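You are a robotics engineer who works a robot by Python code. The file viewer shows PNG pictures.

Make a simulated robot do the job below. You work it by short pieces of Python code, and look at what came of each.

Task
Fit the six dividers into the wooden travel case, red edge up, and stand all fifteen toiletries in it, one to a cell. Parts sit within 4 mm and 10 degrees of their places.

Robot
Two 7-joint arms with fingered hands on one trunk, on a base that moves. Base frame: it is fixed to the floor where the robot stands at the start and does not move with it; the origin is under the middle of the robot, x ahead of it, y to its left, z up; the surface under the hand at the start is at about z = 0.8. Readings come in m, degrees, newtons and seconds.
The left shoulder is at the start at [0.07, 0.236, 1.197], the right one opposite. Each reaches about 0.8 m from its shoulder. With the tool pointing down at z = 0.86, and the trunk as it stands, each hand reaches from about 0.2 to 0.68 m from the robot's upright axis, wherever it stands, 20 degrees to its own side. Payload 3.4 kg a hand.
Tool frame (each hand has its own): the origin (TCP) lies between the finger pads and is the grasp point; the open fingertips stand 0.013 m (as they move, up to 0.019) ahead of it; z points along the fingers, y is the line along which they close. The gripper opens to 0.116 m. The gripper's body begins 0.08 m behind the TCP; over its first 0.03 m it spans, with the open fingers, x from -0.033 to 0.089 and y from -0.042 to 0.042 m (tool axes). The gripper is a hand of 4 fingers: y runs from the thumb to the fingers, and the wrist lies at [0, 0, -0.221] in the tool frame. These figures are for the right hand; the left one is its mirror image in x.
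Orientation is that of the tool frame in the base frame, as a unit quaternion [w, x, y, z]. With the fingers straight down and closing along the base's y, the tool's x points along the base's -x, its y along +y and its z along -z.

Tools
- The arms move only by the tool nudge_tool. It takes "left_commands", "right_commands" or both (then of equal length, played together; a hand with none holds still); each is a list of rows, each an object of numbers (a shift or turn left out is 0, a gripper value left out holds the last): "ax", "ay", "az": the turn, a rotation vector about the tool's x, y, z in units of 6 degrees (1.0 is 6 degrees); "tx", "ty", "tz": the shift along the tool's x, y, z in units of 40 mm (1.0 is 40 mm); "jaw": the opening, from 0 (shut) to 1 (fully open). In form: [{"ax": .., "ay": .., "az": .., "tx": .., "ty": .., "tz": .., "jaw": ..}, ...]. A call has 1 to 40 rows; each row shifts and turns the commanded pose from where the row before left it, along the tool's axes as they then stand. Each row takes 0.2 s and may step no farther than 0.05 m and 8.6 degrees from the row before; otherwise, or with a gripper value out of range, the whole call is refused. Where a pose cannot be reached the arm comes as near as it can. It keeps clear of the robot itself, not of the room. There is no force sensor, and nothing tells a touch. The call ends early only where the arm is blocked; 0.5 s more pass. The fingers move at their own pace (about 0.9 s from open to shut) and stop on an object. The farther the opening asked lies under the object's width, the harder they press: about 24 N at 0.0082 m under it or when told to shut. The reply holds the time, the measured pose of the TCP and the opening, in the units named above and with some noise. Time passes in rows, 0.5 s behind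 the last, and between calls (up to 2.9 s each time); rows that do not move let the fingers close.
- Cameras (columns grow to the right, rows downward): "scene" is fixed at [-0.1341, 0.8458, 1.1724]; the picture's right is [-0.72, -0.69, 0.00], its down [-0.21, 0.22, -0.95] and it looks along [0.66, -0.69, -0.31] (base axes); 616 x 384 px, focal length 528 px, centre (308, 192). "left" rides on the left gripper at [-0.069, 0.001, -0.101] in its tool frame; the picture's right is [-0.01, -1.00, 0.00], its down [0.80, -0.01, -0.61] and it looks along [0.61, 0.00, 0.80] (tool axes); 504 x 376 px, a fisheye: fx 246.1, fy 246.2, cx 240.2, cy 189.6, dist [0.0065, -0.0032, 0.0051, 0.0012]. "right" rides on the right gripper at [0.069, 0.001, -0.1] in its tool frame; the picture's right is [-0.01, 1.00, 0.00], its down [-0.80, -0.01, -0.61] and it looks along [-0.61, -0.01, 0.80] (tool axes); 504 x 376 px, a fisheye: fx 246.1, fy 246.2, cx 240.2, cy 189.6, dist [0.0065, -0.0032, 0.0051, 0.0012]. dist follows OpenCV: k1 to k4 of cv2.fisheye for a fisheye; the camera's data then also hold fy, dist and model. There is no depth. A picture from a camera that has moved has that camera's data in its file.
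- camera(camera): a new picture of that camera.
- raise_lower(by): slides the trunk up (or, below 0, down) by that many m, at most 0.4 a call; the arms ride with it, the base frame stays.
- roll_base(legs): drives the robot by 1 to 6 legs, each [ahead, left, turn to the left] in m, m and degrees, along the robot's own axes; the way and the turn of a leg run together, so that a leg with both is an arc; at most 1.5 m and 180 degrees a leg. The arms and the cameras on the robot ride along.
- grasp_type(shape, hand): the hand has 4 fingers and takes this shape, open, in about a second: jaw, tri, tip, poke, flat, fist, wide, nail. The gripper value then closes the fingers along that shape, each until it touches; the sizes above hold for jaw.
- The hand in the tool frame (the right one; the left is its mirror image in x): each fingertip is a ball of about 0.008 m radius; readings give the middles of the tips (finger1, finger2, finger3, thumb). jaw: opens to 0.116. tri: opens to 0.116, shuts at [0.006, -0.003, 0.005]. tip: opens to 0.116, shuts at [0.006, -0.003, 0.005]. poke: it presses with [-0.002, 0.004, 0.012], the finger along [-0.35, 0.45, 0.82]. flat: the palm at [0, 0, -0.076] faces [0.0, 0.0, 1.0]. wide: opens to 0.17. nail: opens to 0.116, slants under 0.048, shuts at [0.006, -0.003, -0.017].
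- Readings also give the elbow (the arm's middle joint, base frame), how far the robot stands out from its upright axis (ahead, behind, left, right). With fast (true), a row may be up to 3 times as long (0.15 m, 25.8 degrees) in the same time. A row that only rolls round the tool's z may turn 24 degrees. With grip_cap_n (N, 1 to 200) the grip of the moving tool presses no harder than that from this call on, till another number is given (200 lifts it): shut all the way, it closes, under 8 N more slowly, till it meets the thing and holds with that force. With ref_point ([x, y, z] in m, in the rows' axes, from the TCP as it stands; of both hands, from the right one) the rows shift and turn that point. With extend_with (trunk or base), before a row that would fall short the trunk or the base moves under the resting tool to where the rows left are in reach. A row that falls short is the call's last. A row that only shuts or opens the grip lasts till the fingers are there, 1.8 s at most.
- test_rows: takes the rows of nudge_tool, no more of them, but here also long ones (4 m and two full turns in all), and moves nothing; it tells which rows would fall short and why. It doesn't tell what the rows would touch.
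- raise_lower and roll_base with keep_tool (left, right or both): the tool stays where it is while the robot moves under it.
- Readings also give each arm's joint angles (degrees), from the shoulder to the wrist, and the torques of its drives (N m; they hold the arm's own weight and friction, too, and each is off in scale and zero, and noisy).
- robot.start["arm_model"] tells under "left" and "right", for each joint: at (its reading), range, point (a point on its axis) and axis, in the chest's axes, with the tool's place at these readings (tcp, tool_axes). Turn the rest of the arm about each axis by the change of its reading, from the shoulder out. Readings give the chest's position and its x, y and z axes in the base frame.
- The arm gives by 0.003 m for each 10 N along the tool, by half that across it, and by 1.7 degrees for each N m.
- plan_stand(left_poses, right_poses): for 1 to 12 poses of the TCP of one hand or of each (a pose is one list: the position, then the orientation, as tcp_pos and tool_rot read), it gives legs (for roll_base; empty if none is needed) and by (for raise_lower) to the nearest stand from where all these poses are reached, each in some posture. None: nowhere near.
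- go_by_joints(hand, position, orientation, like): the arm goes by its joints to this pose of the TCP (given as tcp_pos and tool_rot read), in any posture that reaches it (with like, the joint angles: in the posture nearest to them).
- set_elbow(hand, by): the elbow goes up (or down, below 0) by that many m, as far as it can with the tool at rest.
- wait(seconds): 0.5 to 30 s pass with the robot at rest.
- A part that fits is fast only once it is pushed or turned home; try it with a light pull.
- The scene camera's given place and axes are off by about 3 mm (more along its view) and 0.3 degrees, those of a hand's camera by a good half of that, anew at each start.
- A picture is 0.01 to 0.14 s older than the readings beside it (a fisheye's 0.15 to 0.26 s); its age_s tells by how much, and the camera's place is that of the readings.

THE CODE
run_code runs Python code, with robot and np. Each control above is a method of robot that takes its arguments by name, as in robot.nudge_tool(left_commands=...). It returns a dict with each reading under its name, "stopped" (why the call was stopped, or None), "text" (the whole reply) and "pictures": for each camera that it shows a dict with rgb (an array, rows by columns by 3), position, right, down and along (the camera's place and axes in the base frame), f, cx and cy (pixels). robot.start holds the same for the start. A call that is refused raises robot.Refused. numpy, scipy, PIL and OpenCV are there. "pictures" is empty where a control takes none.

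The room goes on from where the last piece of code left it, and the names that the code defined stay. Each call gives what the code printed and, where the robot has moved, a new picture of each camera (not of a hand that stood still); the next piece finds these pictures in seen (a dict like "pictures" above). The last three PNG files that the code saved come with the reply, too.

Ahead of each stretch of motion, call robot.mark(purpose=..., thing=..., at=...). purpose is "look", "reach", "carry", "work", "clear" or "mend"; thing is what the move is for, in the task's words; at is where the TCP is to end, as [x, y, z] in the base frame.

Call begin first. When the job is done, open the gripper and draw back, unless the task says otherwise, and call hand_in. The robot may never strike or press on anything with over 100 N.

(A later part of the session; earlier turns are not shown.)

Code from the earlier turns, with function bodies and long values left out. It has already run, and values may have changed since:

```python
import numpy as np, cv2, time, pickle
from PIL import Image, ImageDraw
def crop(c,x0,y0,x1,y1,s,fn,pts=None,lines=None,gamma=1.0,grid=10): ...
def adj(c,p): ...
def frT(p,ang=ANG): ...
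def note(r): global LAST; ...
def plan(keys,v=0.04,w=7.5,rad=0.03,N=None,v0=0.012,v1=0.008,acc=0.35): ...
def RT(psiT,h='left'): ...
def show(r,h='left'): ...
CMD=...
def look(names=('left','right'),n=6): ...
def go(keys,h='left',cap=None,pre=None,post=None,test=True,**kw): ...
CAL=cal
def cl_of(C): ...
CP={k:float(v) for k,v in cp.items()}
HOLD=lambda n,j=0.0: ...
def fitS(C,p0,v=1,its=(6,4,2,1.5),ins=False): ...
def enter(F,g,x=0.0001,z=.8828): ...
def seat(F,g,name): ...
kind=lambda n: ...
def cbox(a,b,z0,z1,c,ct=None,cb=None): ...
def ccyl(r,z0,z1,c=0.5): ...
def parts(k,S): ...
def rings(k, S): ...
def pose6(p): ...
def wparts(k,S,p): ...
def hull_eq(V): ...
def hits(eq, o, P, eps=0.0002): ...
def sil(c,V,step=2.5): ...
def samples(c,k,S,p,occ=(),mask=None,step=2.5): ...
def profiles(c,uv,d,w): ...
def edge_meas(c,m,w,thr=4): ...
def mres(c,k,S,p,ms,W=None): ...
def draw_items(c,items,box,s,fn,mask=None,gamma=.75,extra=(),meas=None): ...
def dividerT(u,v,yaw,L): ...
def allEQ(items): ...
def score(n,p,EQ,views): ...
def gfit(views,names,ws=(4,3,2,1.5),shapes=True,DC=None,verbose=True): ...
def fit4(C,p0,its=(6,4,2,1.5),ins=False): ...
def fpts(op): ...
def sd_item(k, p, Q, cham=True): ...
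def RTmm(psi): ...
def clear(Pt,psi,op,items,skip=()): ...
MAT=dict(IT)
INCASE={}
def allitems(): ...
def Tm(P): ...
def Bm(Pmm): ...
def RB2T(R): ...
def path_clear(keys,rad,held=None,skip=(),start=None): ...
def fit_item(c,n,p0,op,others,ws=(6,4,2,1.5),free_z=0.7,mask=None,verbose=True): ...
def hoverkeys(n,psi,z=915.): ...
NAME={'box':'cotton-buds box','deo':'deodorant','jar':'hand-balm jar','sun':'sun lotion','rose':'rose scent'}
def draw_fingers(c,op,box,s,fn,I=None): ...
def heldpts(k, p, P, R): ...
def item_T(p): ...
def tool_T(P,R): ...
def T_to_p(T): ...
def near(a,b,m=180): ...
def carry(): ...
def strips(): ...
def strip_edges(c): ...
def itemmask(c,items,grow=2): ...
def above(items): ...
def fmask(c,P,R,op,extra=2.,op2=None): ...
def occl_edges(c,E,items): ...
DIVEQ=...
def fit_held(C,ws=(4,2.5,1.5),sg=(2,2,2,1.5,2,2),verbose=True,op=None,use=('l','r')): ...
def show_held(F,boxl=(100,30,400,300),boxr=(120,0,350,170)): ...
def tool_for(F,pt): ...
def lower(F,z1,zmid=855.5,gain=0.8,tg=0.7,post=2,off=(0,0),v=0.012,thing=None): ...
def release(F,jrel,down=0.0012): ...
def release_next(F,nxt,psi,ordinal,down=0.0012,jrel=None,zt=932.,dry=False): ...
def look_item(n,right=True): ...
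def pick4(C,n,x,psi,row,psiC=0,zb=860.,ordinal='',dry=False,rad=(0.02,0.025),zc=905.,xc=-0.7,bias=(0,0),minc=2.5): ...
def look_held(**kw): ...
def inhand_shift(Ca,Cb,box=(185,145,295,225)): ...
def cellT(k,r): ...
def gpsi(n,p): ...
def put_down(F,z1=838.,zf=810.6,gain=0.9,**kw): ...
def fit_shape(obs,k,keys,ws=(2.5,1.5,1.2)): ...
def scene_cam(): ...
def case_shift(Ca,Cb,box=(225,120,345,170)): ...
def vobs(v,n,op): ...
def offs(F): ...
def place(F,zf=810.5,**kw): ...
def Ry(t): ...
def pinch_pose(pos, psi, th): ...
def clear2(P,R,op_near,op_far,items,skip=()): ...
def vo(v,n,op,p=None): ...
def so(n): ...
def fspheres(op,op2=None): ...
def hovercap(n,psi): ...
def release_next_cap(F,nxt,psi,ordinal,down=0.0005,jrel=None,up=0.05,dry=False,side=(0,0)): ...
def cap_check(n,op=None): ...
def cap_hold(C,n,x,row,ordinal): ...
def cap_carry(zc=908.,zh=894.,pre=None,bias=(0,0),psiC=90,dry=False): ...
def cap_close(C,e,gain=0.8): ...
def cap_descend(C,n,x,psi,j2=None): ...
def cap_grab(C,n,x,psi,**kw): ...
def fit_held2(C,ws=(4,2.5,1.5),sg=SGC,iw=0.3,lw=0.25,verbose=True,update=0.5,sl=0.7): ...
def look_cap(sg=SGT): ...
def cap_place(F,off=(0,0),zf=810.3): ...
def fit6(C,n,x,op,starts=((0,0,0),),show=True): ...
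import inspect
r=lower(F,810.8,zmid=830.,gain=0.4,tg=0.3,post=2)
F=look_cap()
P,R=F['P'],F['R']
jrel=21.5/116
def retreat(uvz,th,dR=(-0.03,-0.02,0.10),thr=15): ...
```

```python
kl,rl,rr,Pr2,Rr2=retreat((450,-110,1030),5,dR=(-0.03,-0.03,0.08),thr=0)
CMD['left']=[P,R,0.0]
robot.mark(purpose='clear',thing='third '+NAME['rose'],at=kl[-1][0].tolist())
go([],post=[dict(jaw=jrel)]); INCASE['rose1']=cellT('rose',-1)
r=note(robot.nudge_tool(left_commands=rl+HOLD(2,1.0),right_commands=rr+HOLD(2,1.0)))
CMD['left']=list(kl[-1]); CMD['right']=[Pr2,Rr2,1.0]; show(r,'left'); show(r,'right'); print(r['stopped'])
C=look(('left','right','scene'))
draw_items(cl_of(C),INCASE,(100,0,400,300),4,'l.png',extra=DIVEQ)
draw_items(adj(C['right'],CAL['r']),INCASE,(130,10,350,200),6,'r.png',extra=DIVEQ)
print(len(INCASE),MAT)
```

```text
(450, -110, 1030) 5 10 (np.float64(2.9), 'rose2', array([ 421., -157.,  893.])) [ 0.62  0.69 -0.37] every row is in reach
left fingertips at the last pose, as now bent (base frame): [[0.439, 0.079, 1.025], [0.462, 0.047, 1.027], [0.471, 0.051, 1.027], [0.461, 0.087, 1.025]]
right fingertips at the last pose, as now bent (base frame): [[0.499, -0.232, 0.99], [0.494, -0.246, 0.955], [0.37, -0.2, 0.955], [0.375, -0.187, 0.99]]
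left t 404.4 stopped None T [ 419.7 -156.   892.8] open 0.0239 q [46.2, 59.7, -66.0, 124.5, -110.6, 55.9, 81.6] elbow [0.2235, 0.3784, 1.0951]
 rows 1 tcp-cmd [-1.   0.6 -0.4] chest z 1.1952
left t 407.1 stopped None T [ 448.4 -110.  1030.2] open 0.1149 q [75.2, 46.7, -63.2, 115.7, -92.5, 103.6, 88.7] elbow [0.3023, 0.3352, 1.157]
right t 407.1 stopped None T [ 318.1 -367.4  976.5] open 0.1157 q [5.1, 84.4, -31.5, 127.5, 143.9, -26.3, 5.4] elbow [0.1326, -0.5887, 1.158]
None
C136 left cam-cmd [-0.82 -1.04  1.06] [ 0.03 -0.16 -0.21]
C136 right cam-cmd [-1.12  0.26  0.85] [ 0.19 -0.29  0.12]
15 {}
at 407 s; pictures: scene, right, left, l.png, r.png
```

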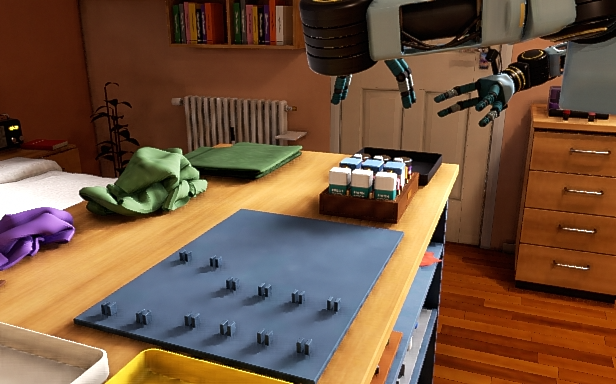

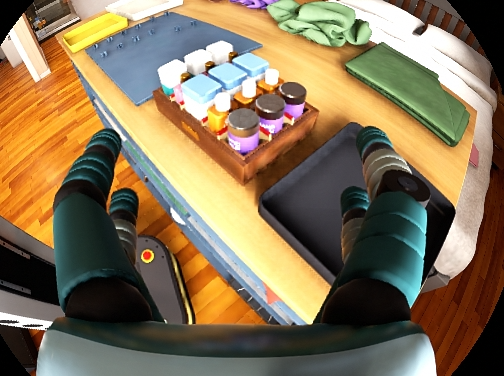

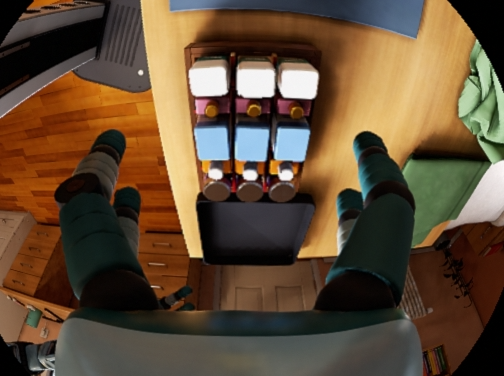

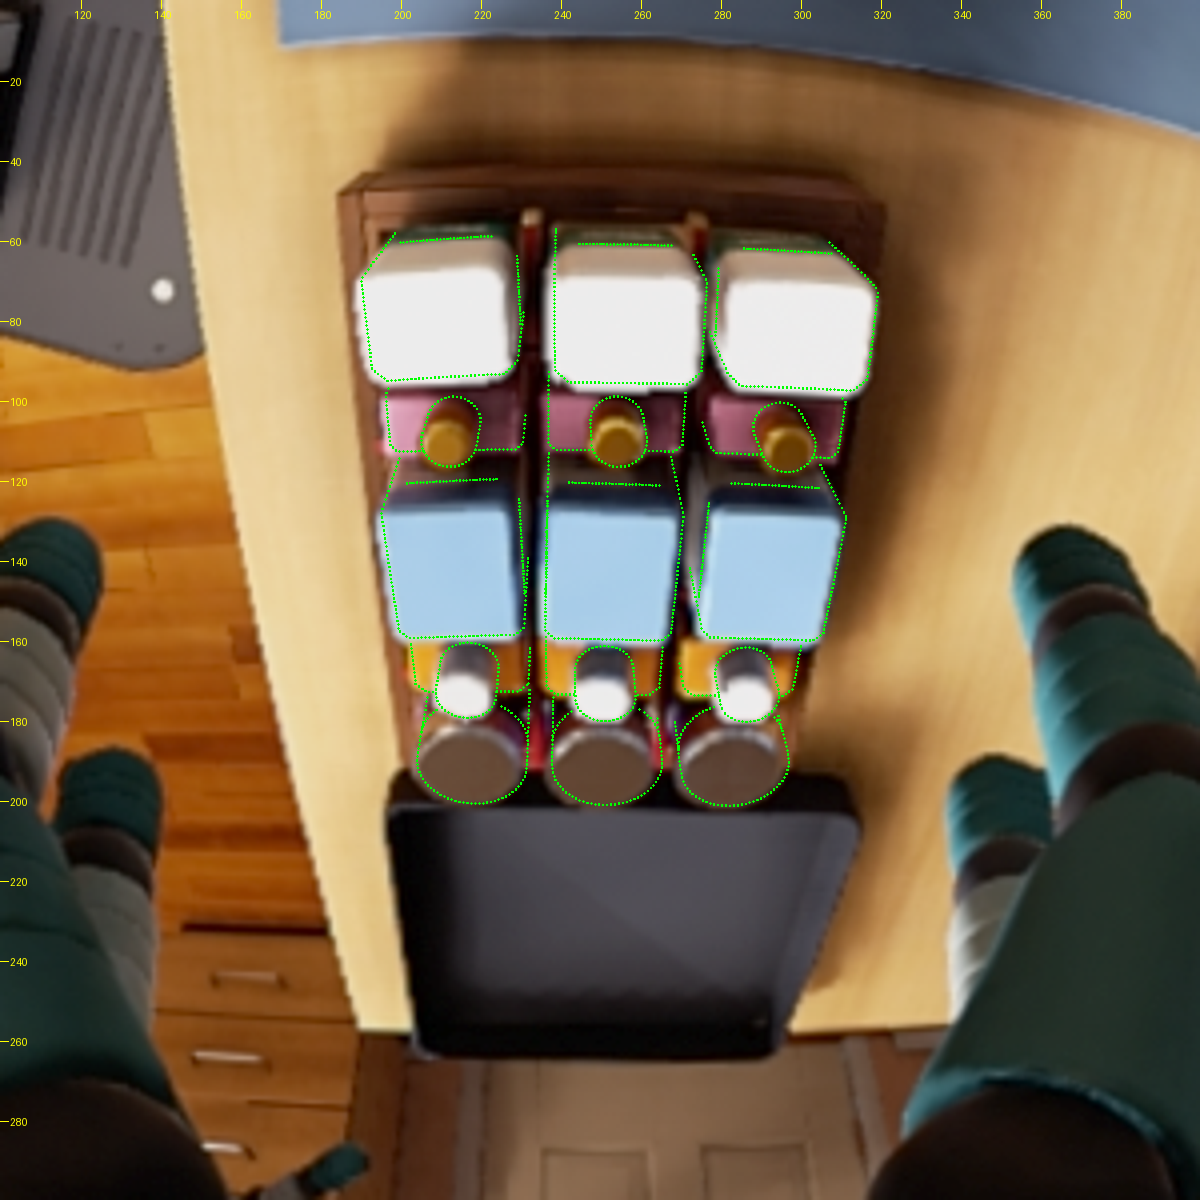

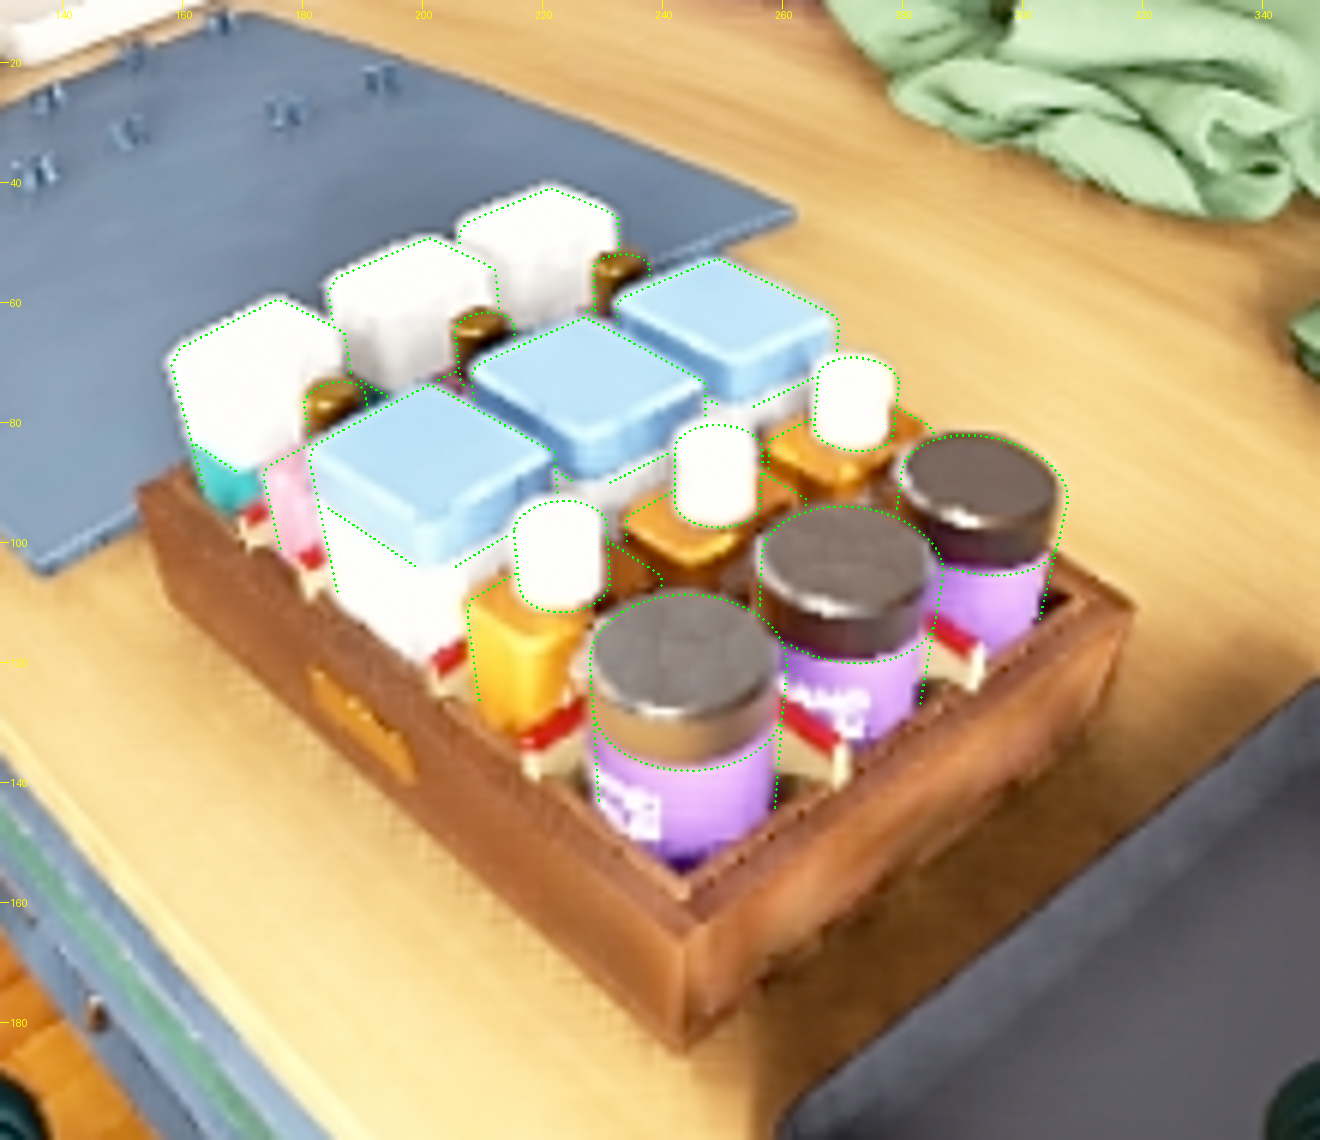

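```python
a=robot.start['pictures']['scene']['rgb']; b=robot.camera(camera='scene')['pictures']['scene']['rgb']
Image.fromarray(np.concatenate([a,b],0).astype(np.uint8)).resize((1232,1536),Image.LANCZOS).save('cmp.png')
cr=adj(C['right'],CAL['r']); I=crop(cr,150,70,325,190,8,'d.png',gamma=.75,grid=20); D=ImageDraw.Draw(I)
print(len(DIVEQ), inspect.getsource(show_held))
```

```text
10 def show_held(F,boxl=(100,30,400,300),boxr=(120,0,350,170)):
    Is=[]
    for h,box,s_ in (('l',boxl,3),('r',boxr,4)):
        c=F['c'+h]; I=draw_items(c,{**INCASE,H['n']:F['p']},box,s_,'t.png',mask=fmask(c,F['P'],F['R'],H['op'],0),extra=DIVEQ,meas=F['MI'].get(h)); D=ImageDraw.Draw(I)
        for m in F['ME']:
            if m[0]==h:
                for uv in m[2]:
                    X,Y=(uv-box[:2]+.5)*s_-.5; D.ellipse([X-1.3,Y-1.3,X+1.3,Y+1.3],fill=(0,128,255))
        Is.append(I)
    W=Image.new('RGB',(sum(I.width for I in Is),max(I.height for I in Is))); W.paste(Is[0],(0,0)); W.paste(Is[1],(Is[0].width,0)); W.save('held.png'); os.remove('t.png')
at 407 s; pictures: cmp.png, d.png
```

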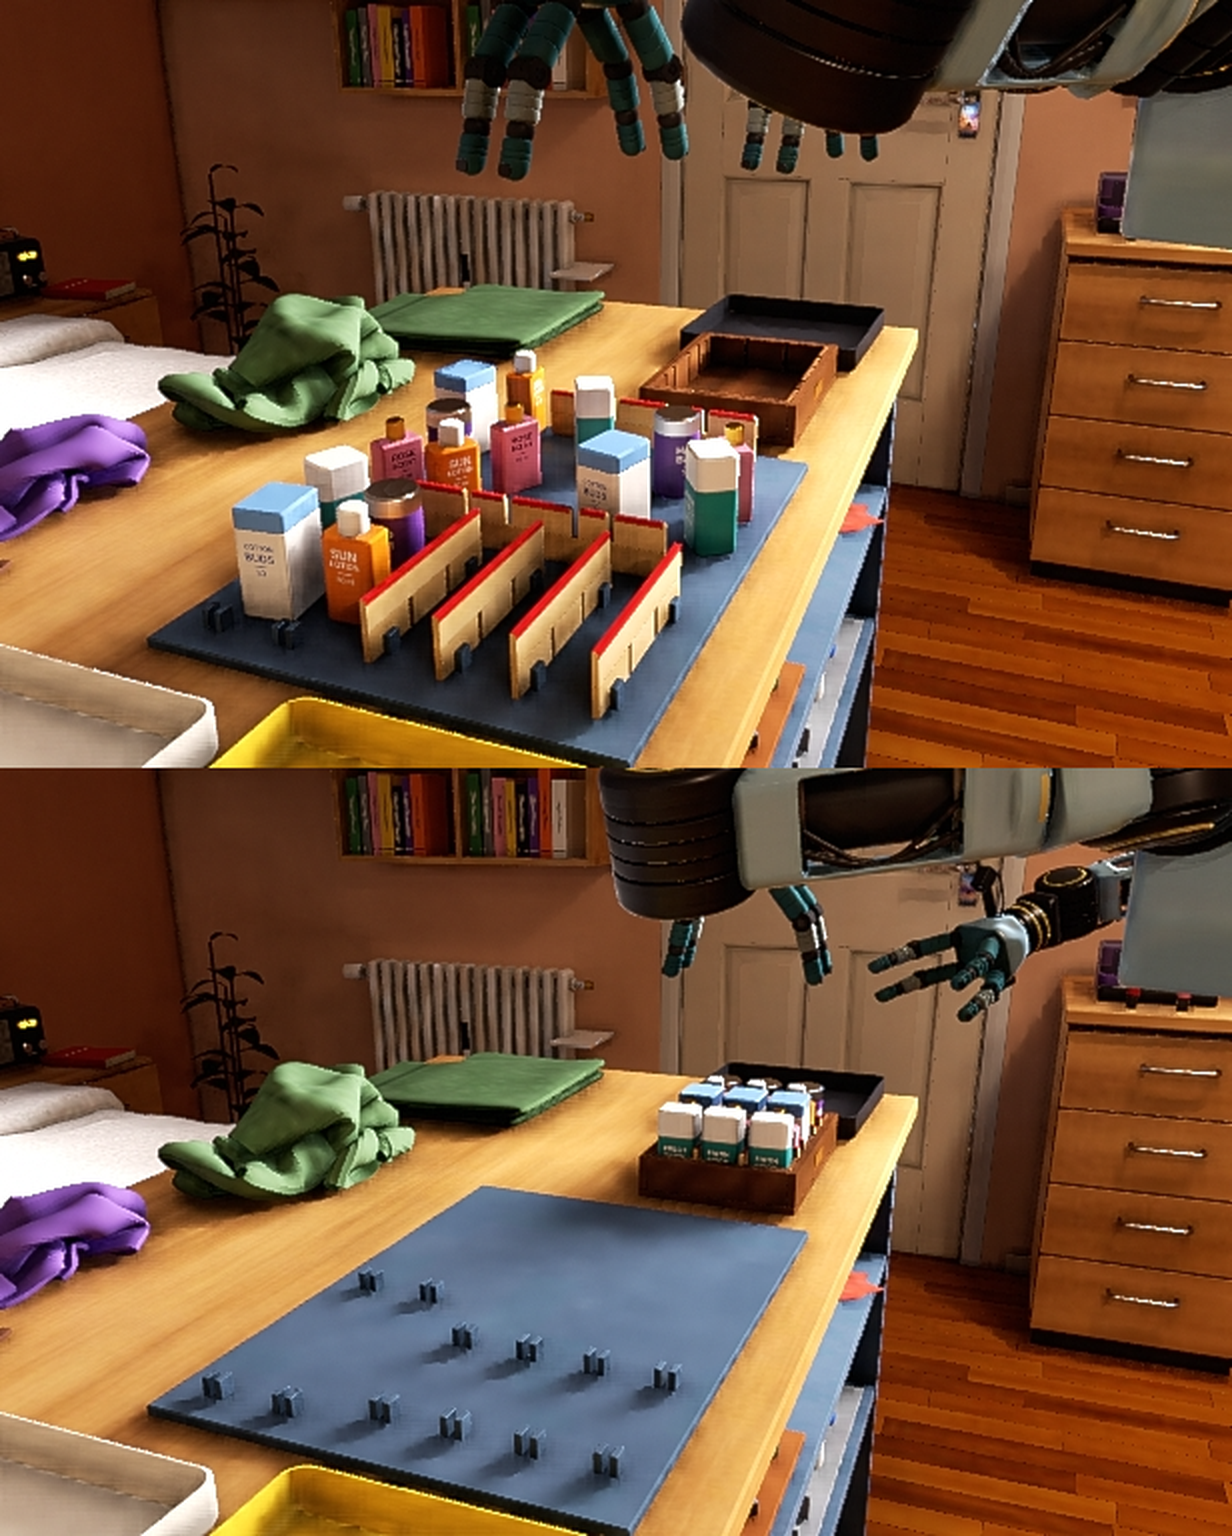

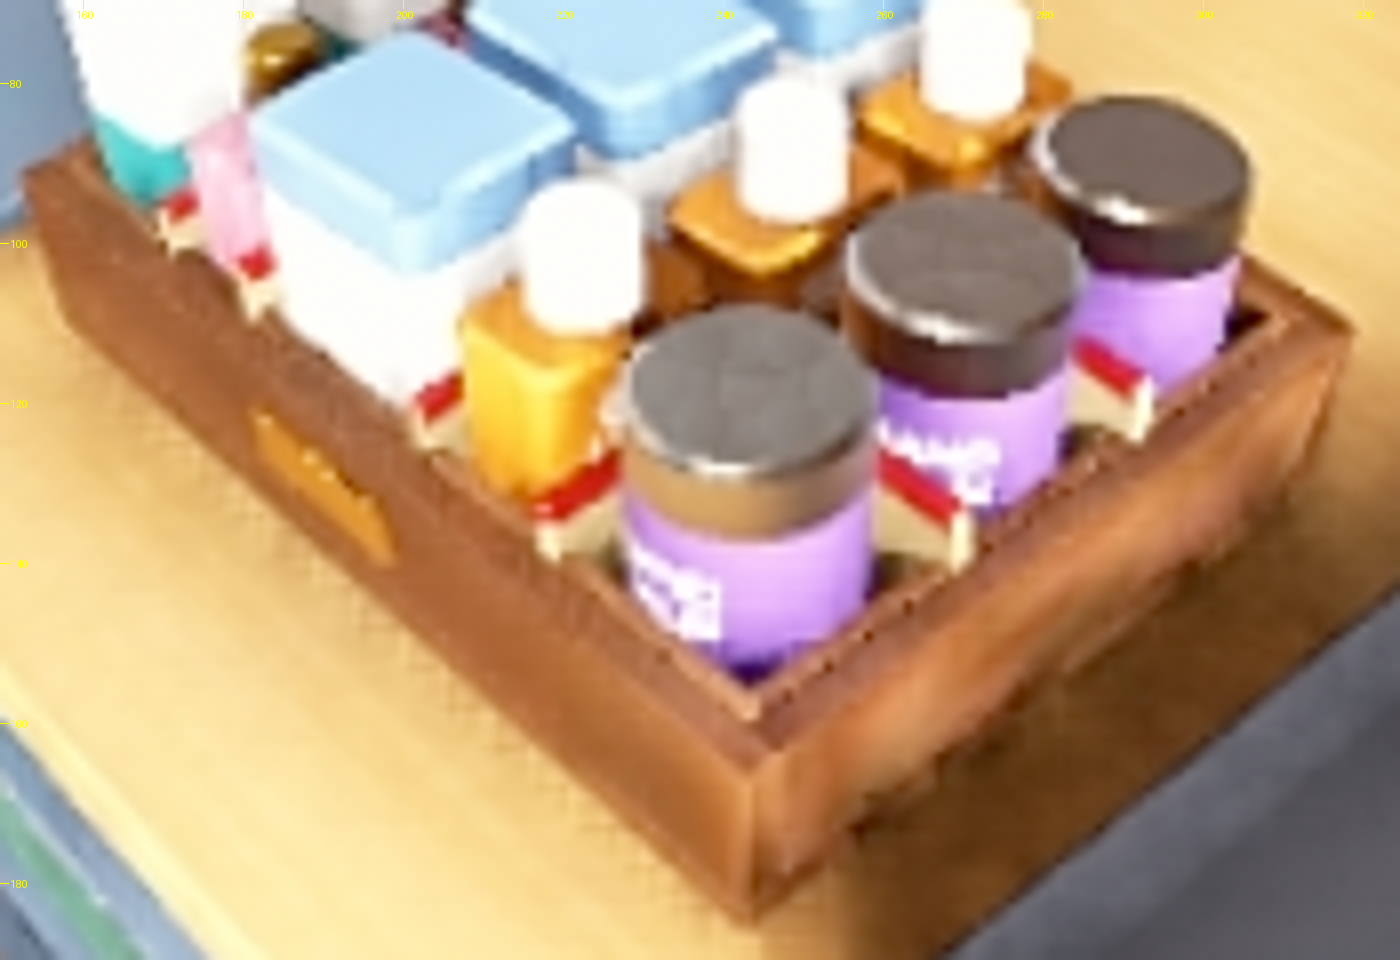

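Request:
hand_in()

```text
Handed in.
```

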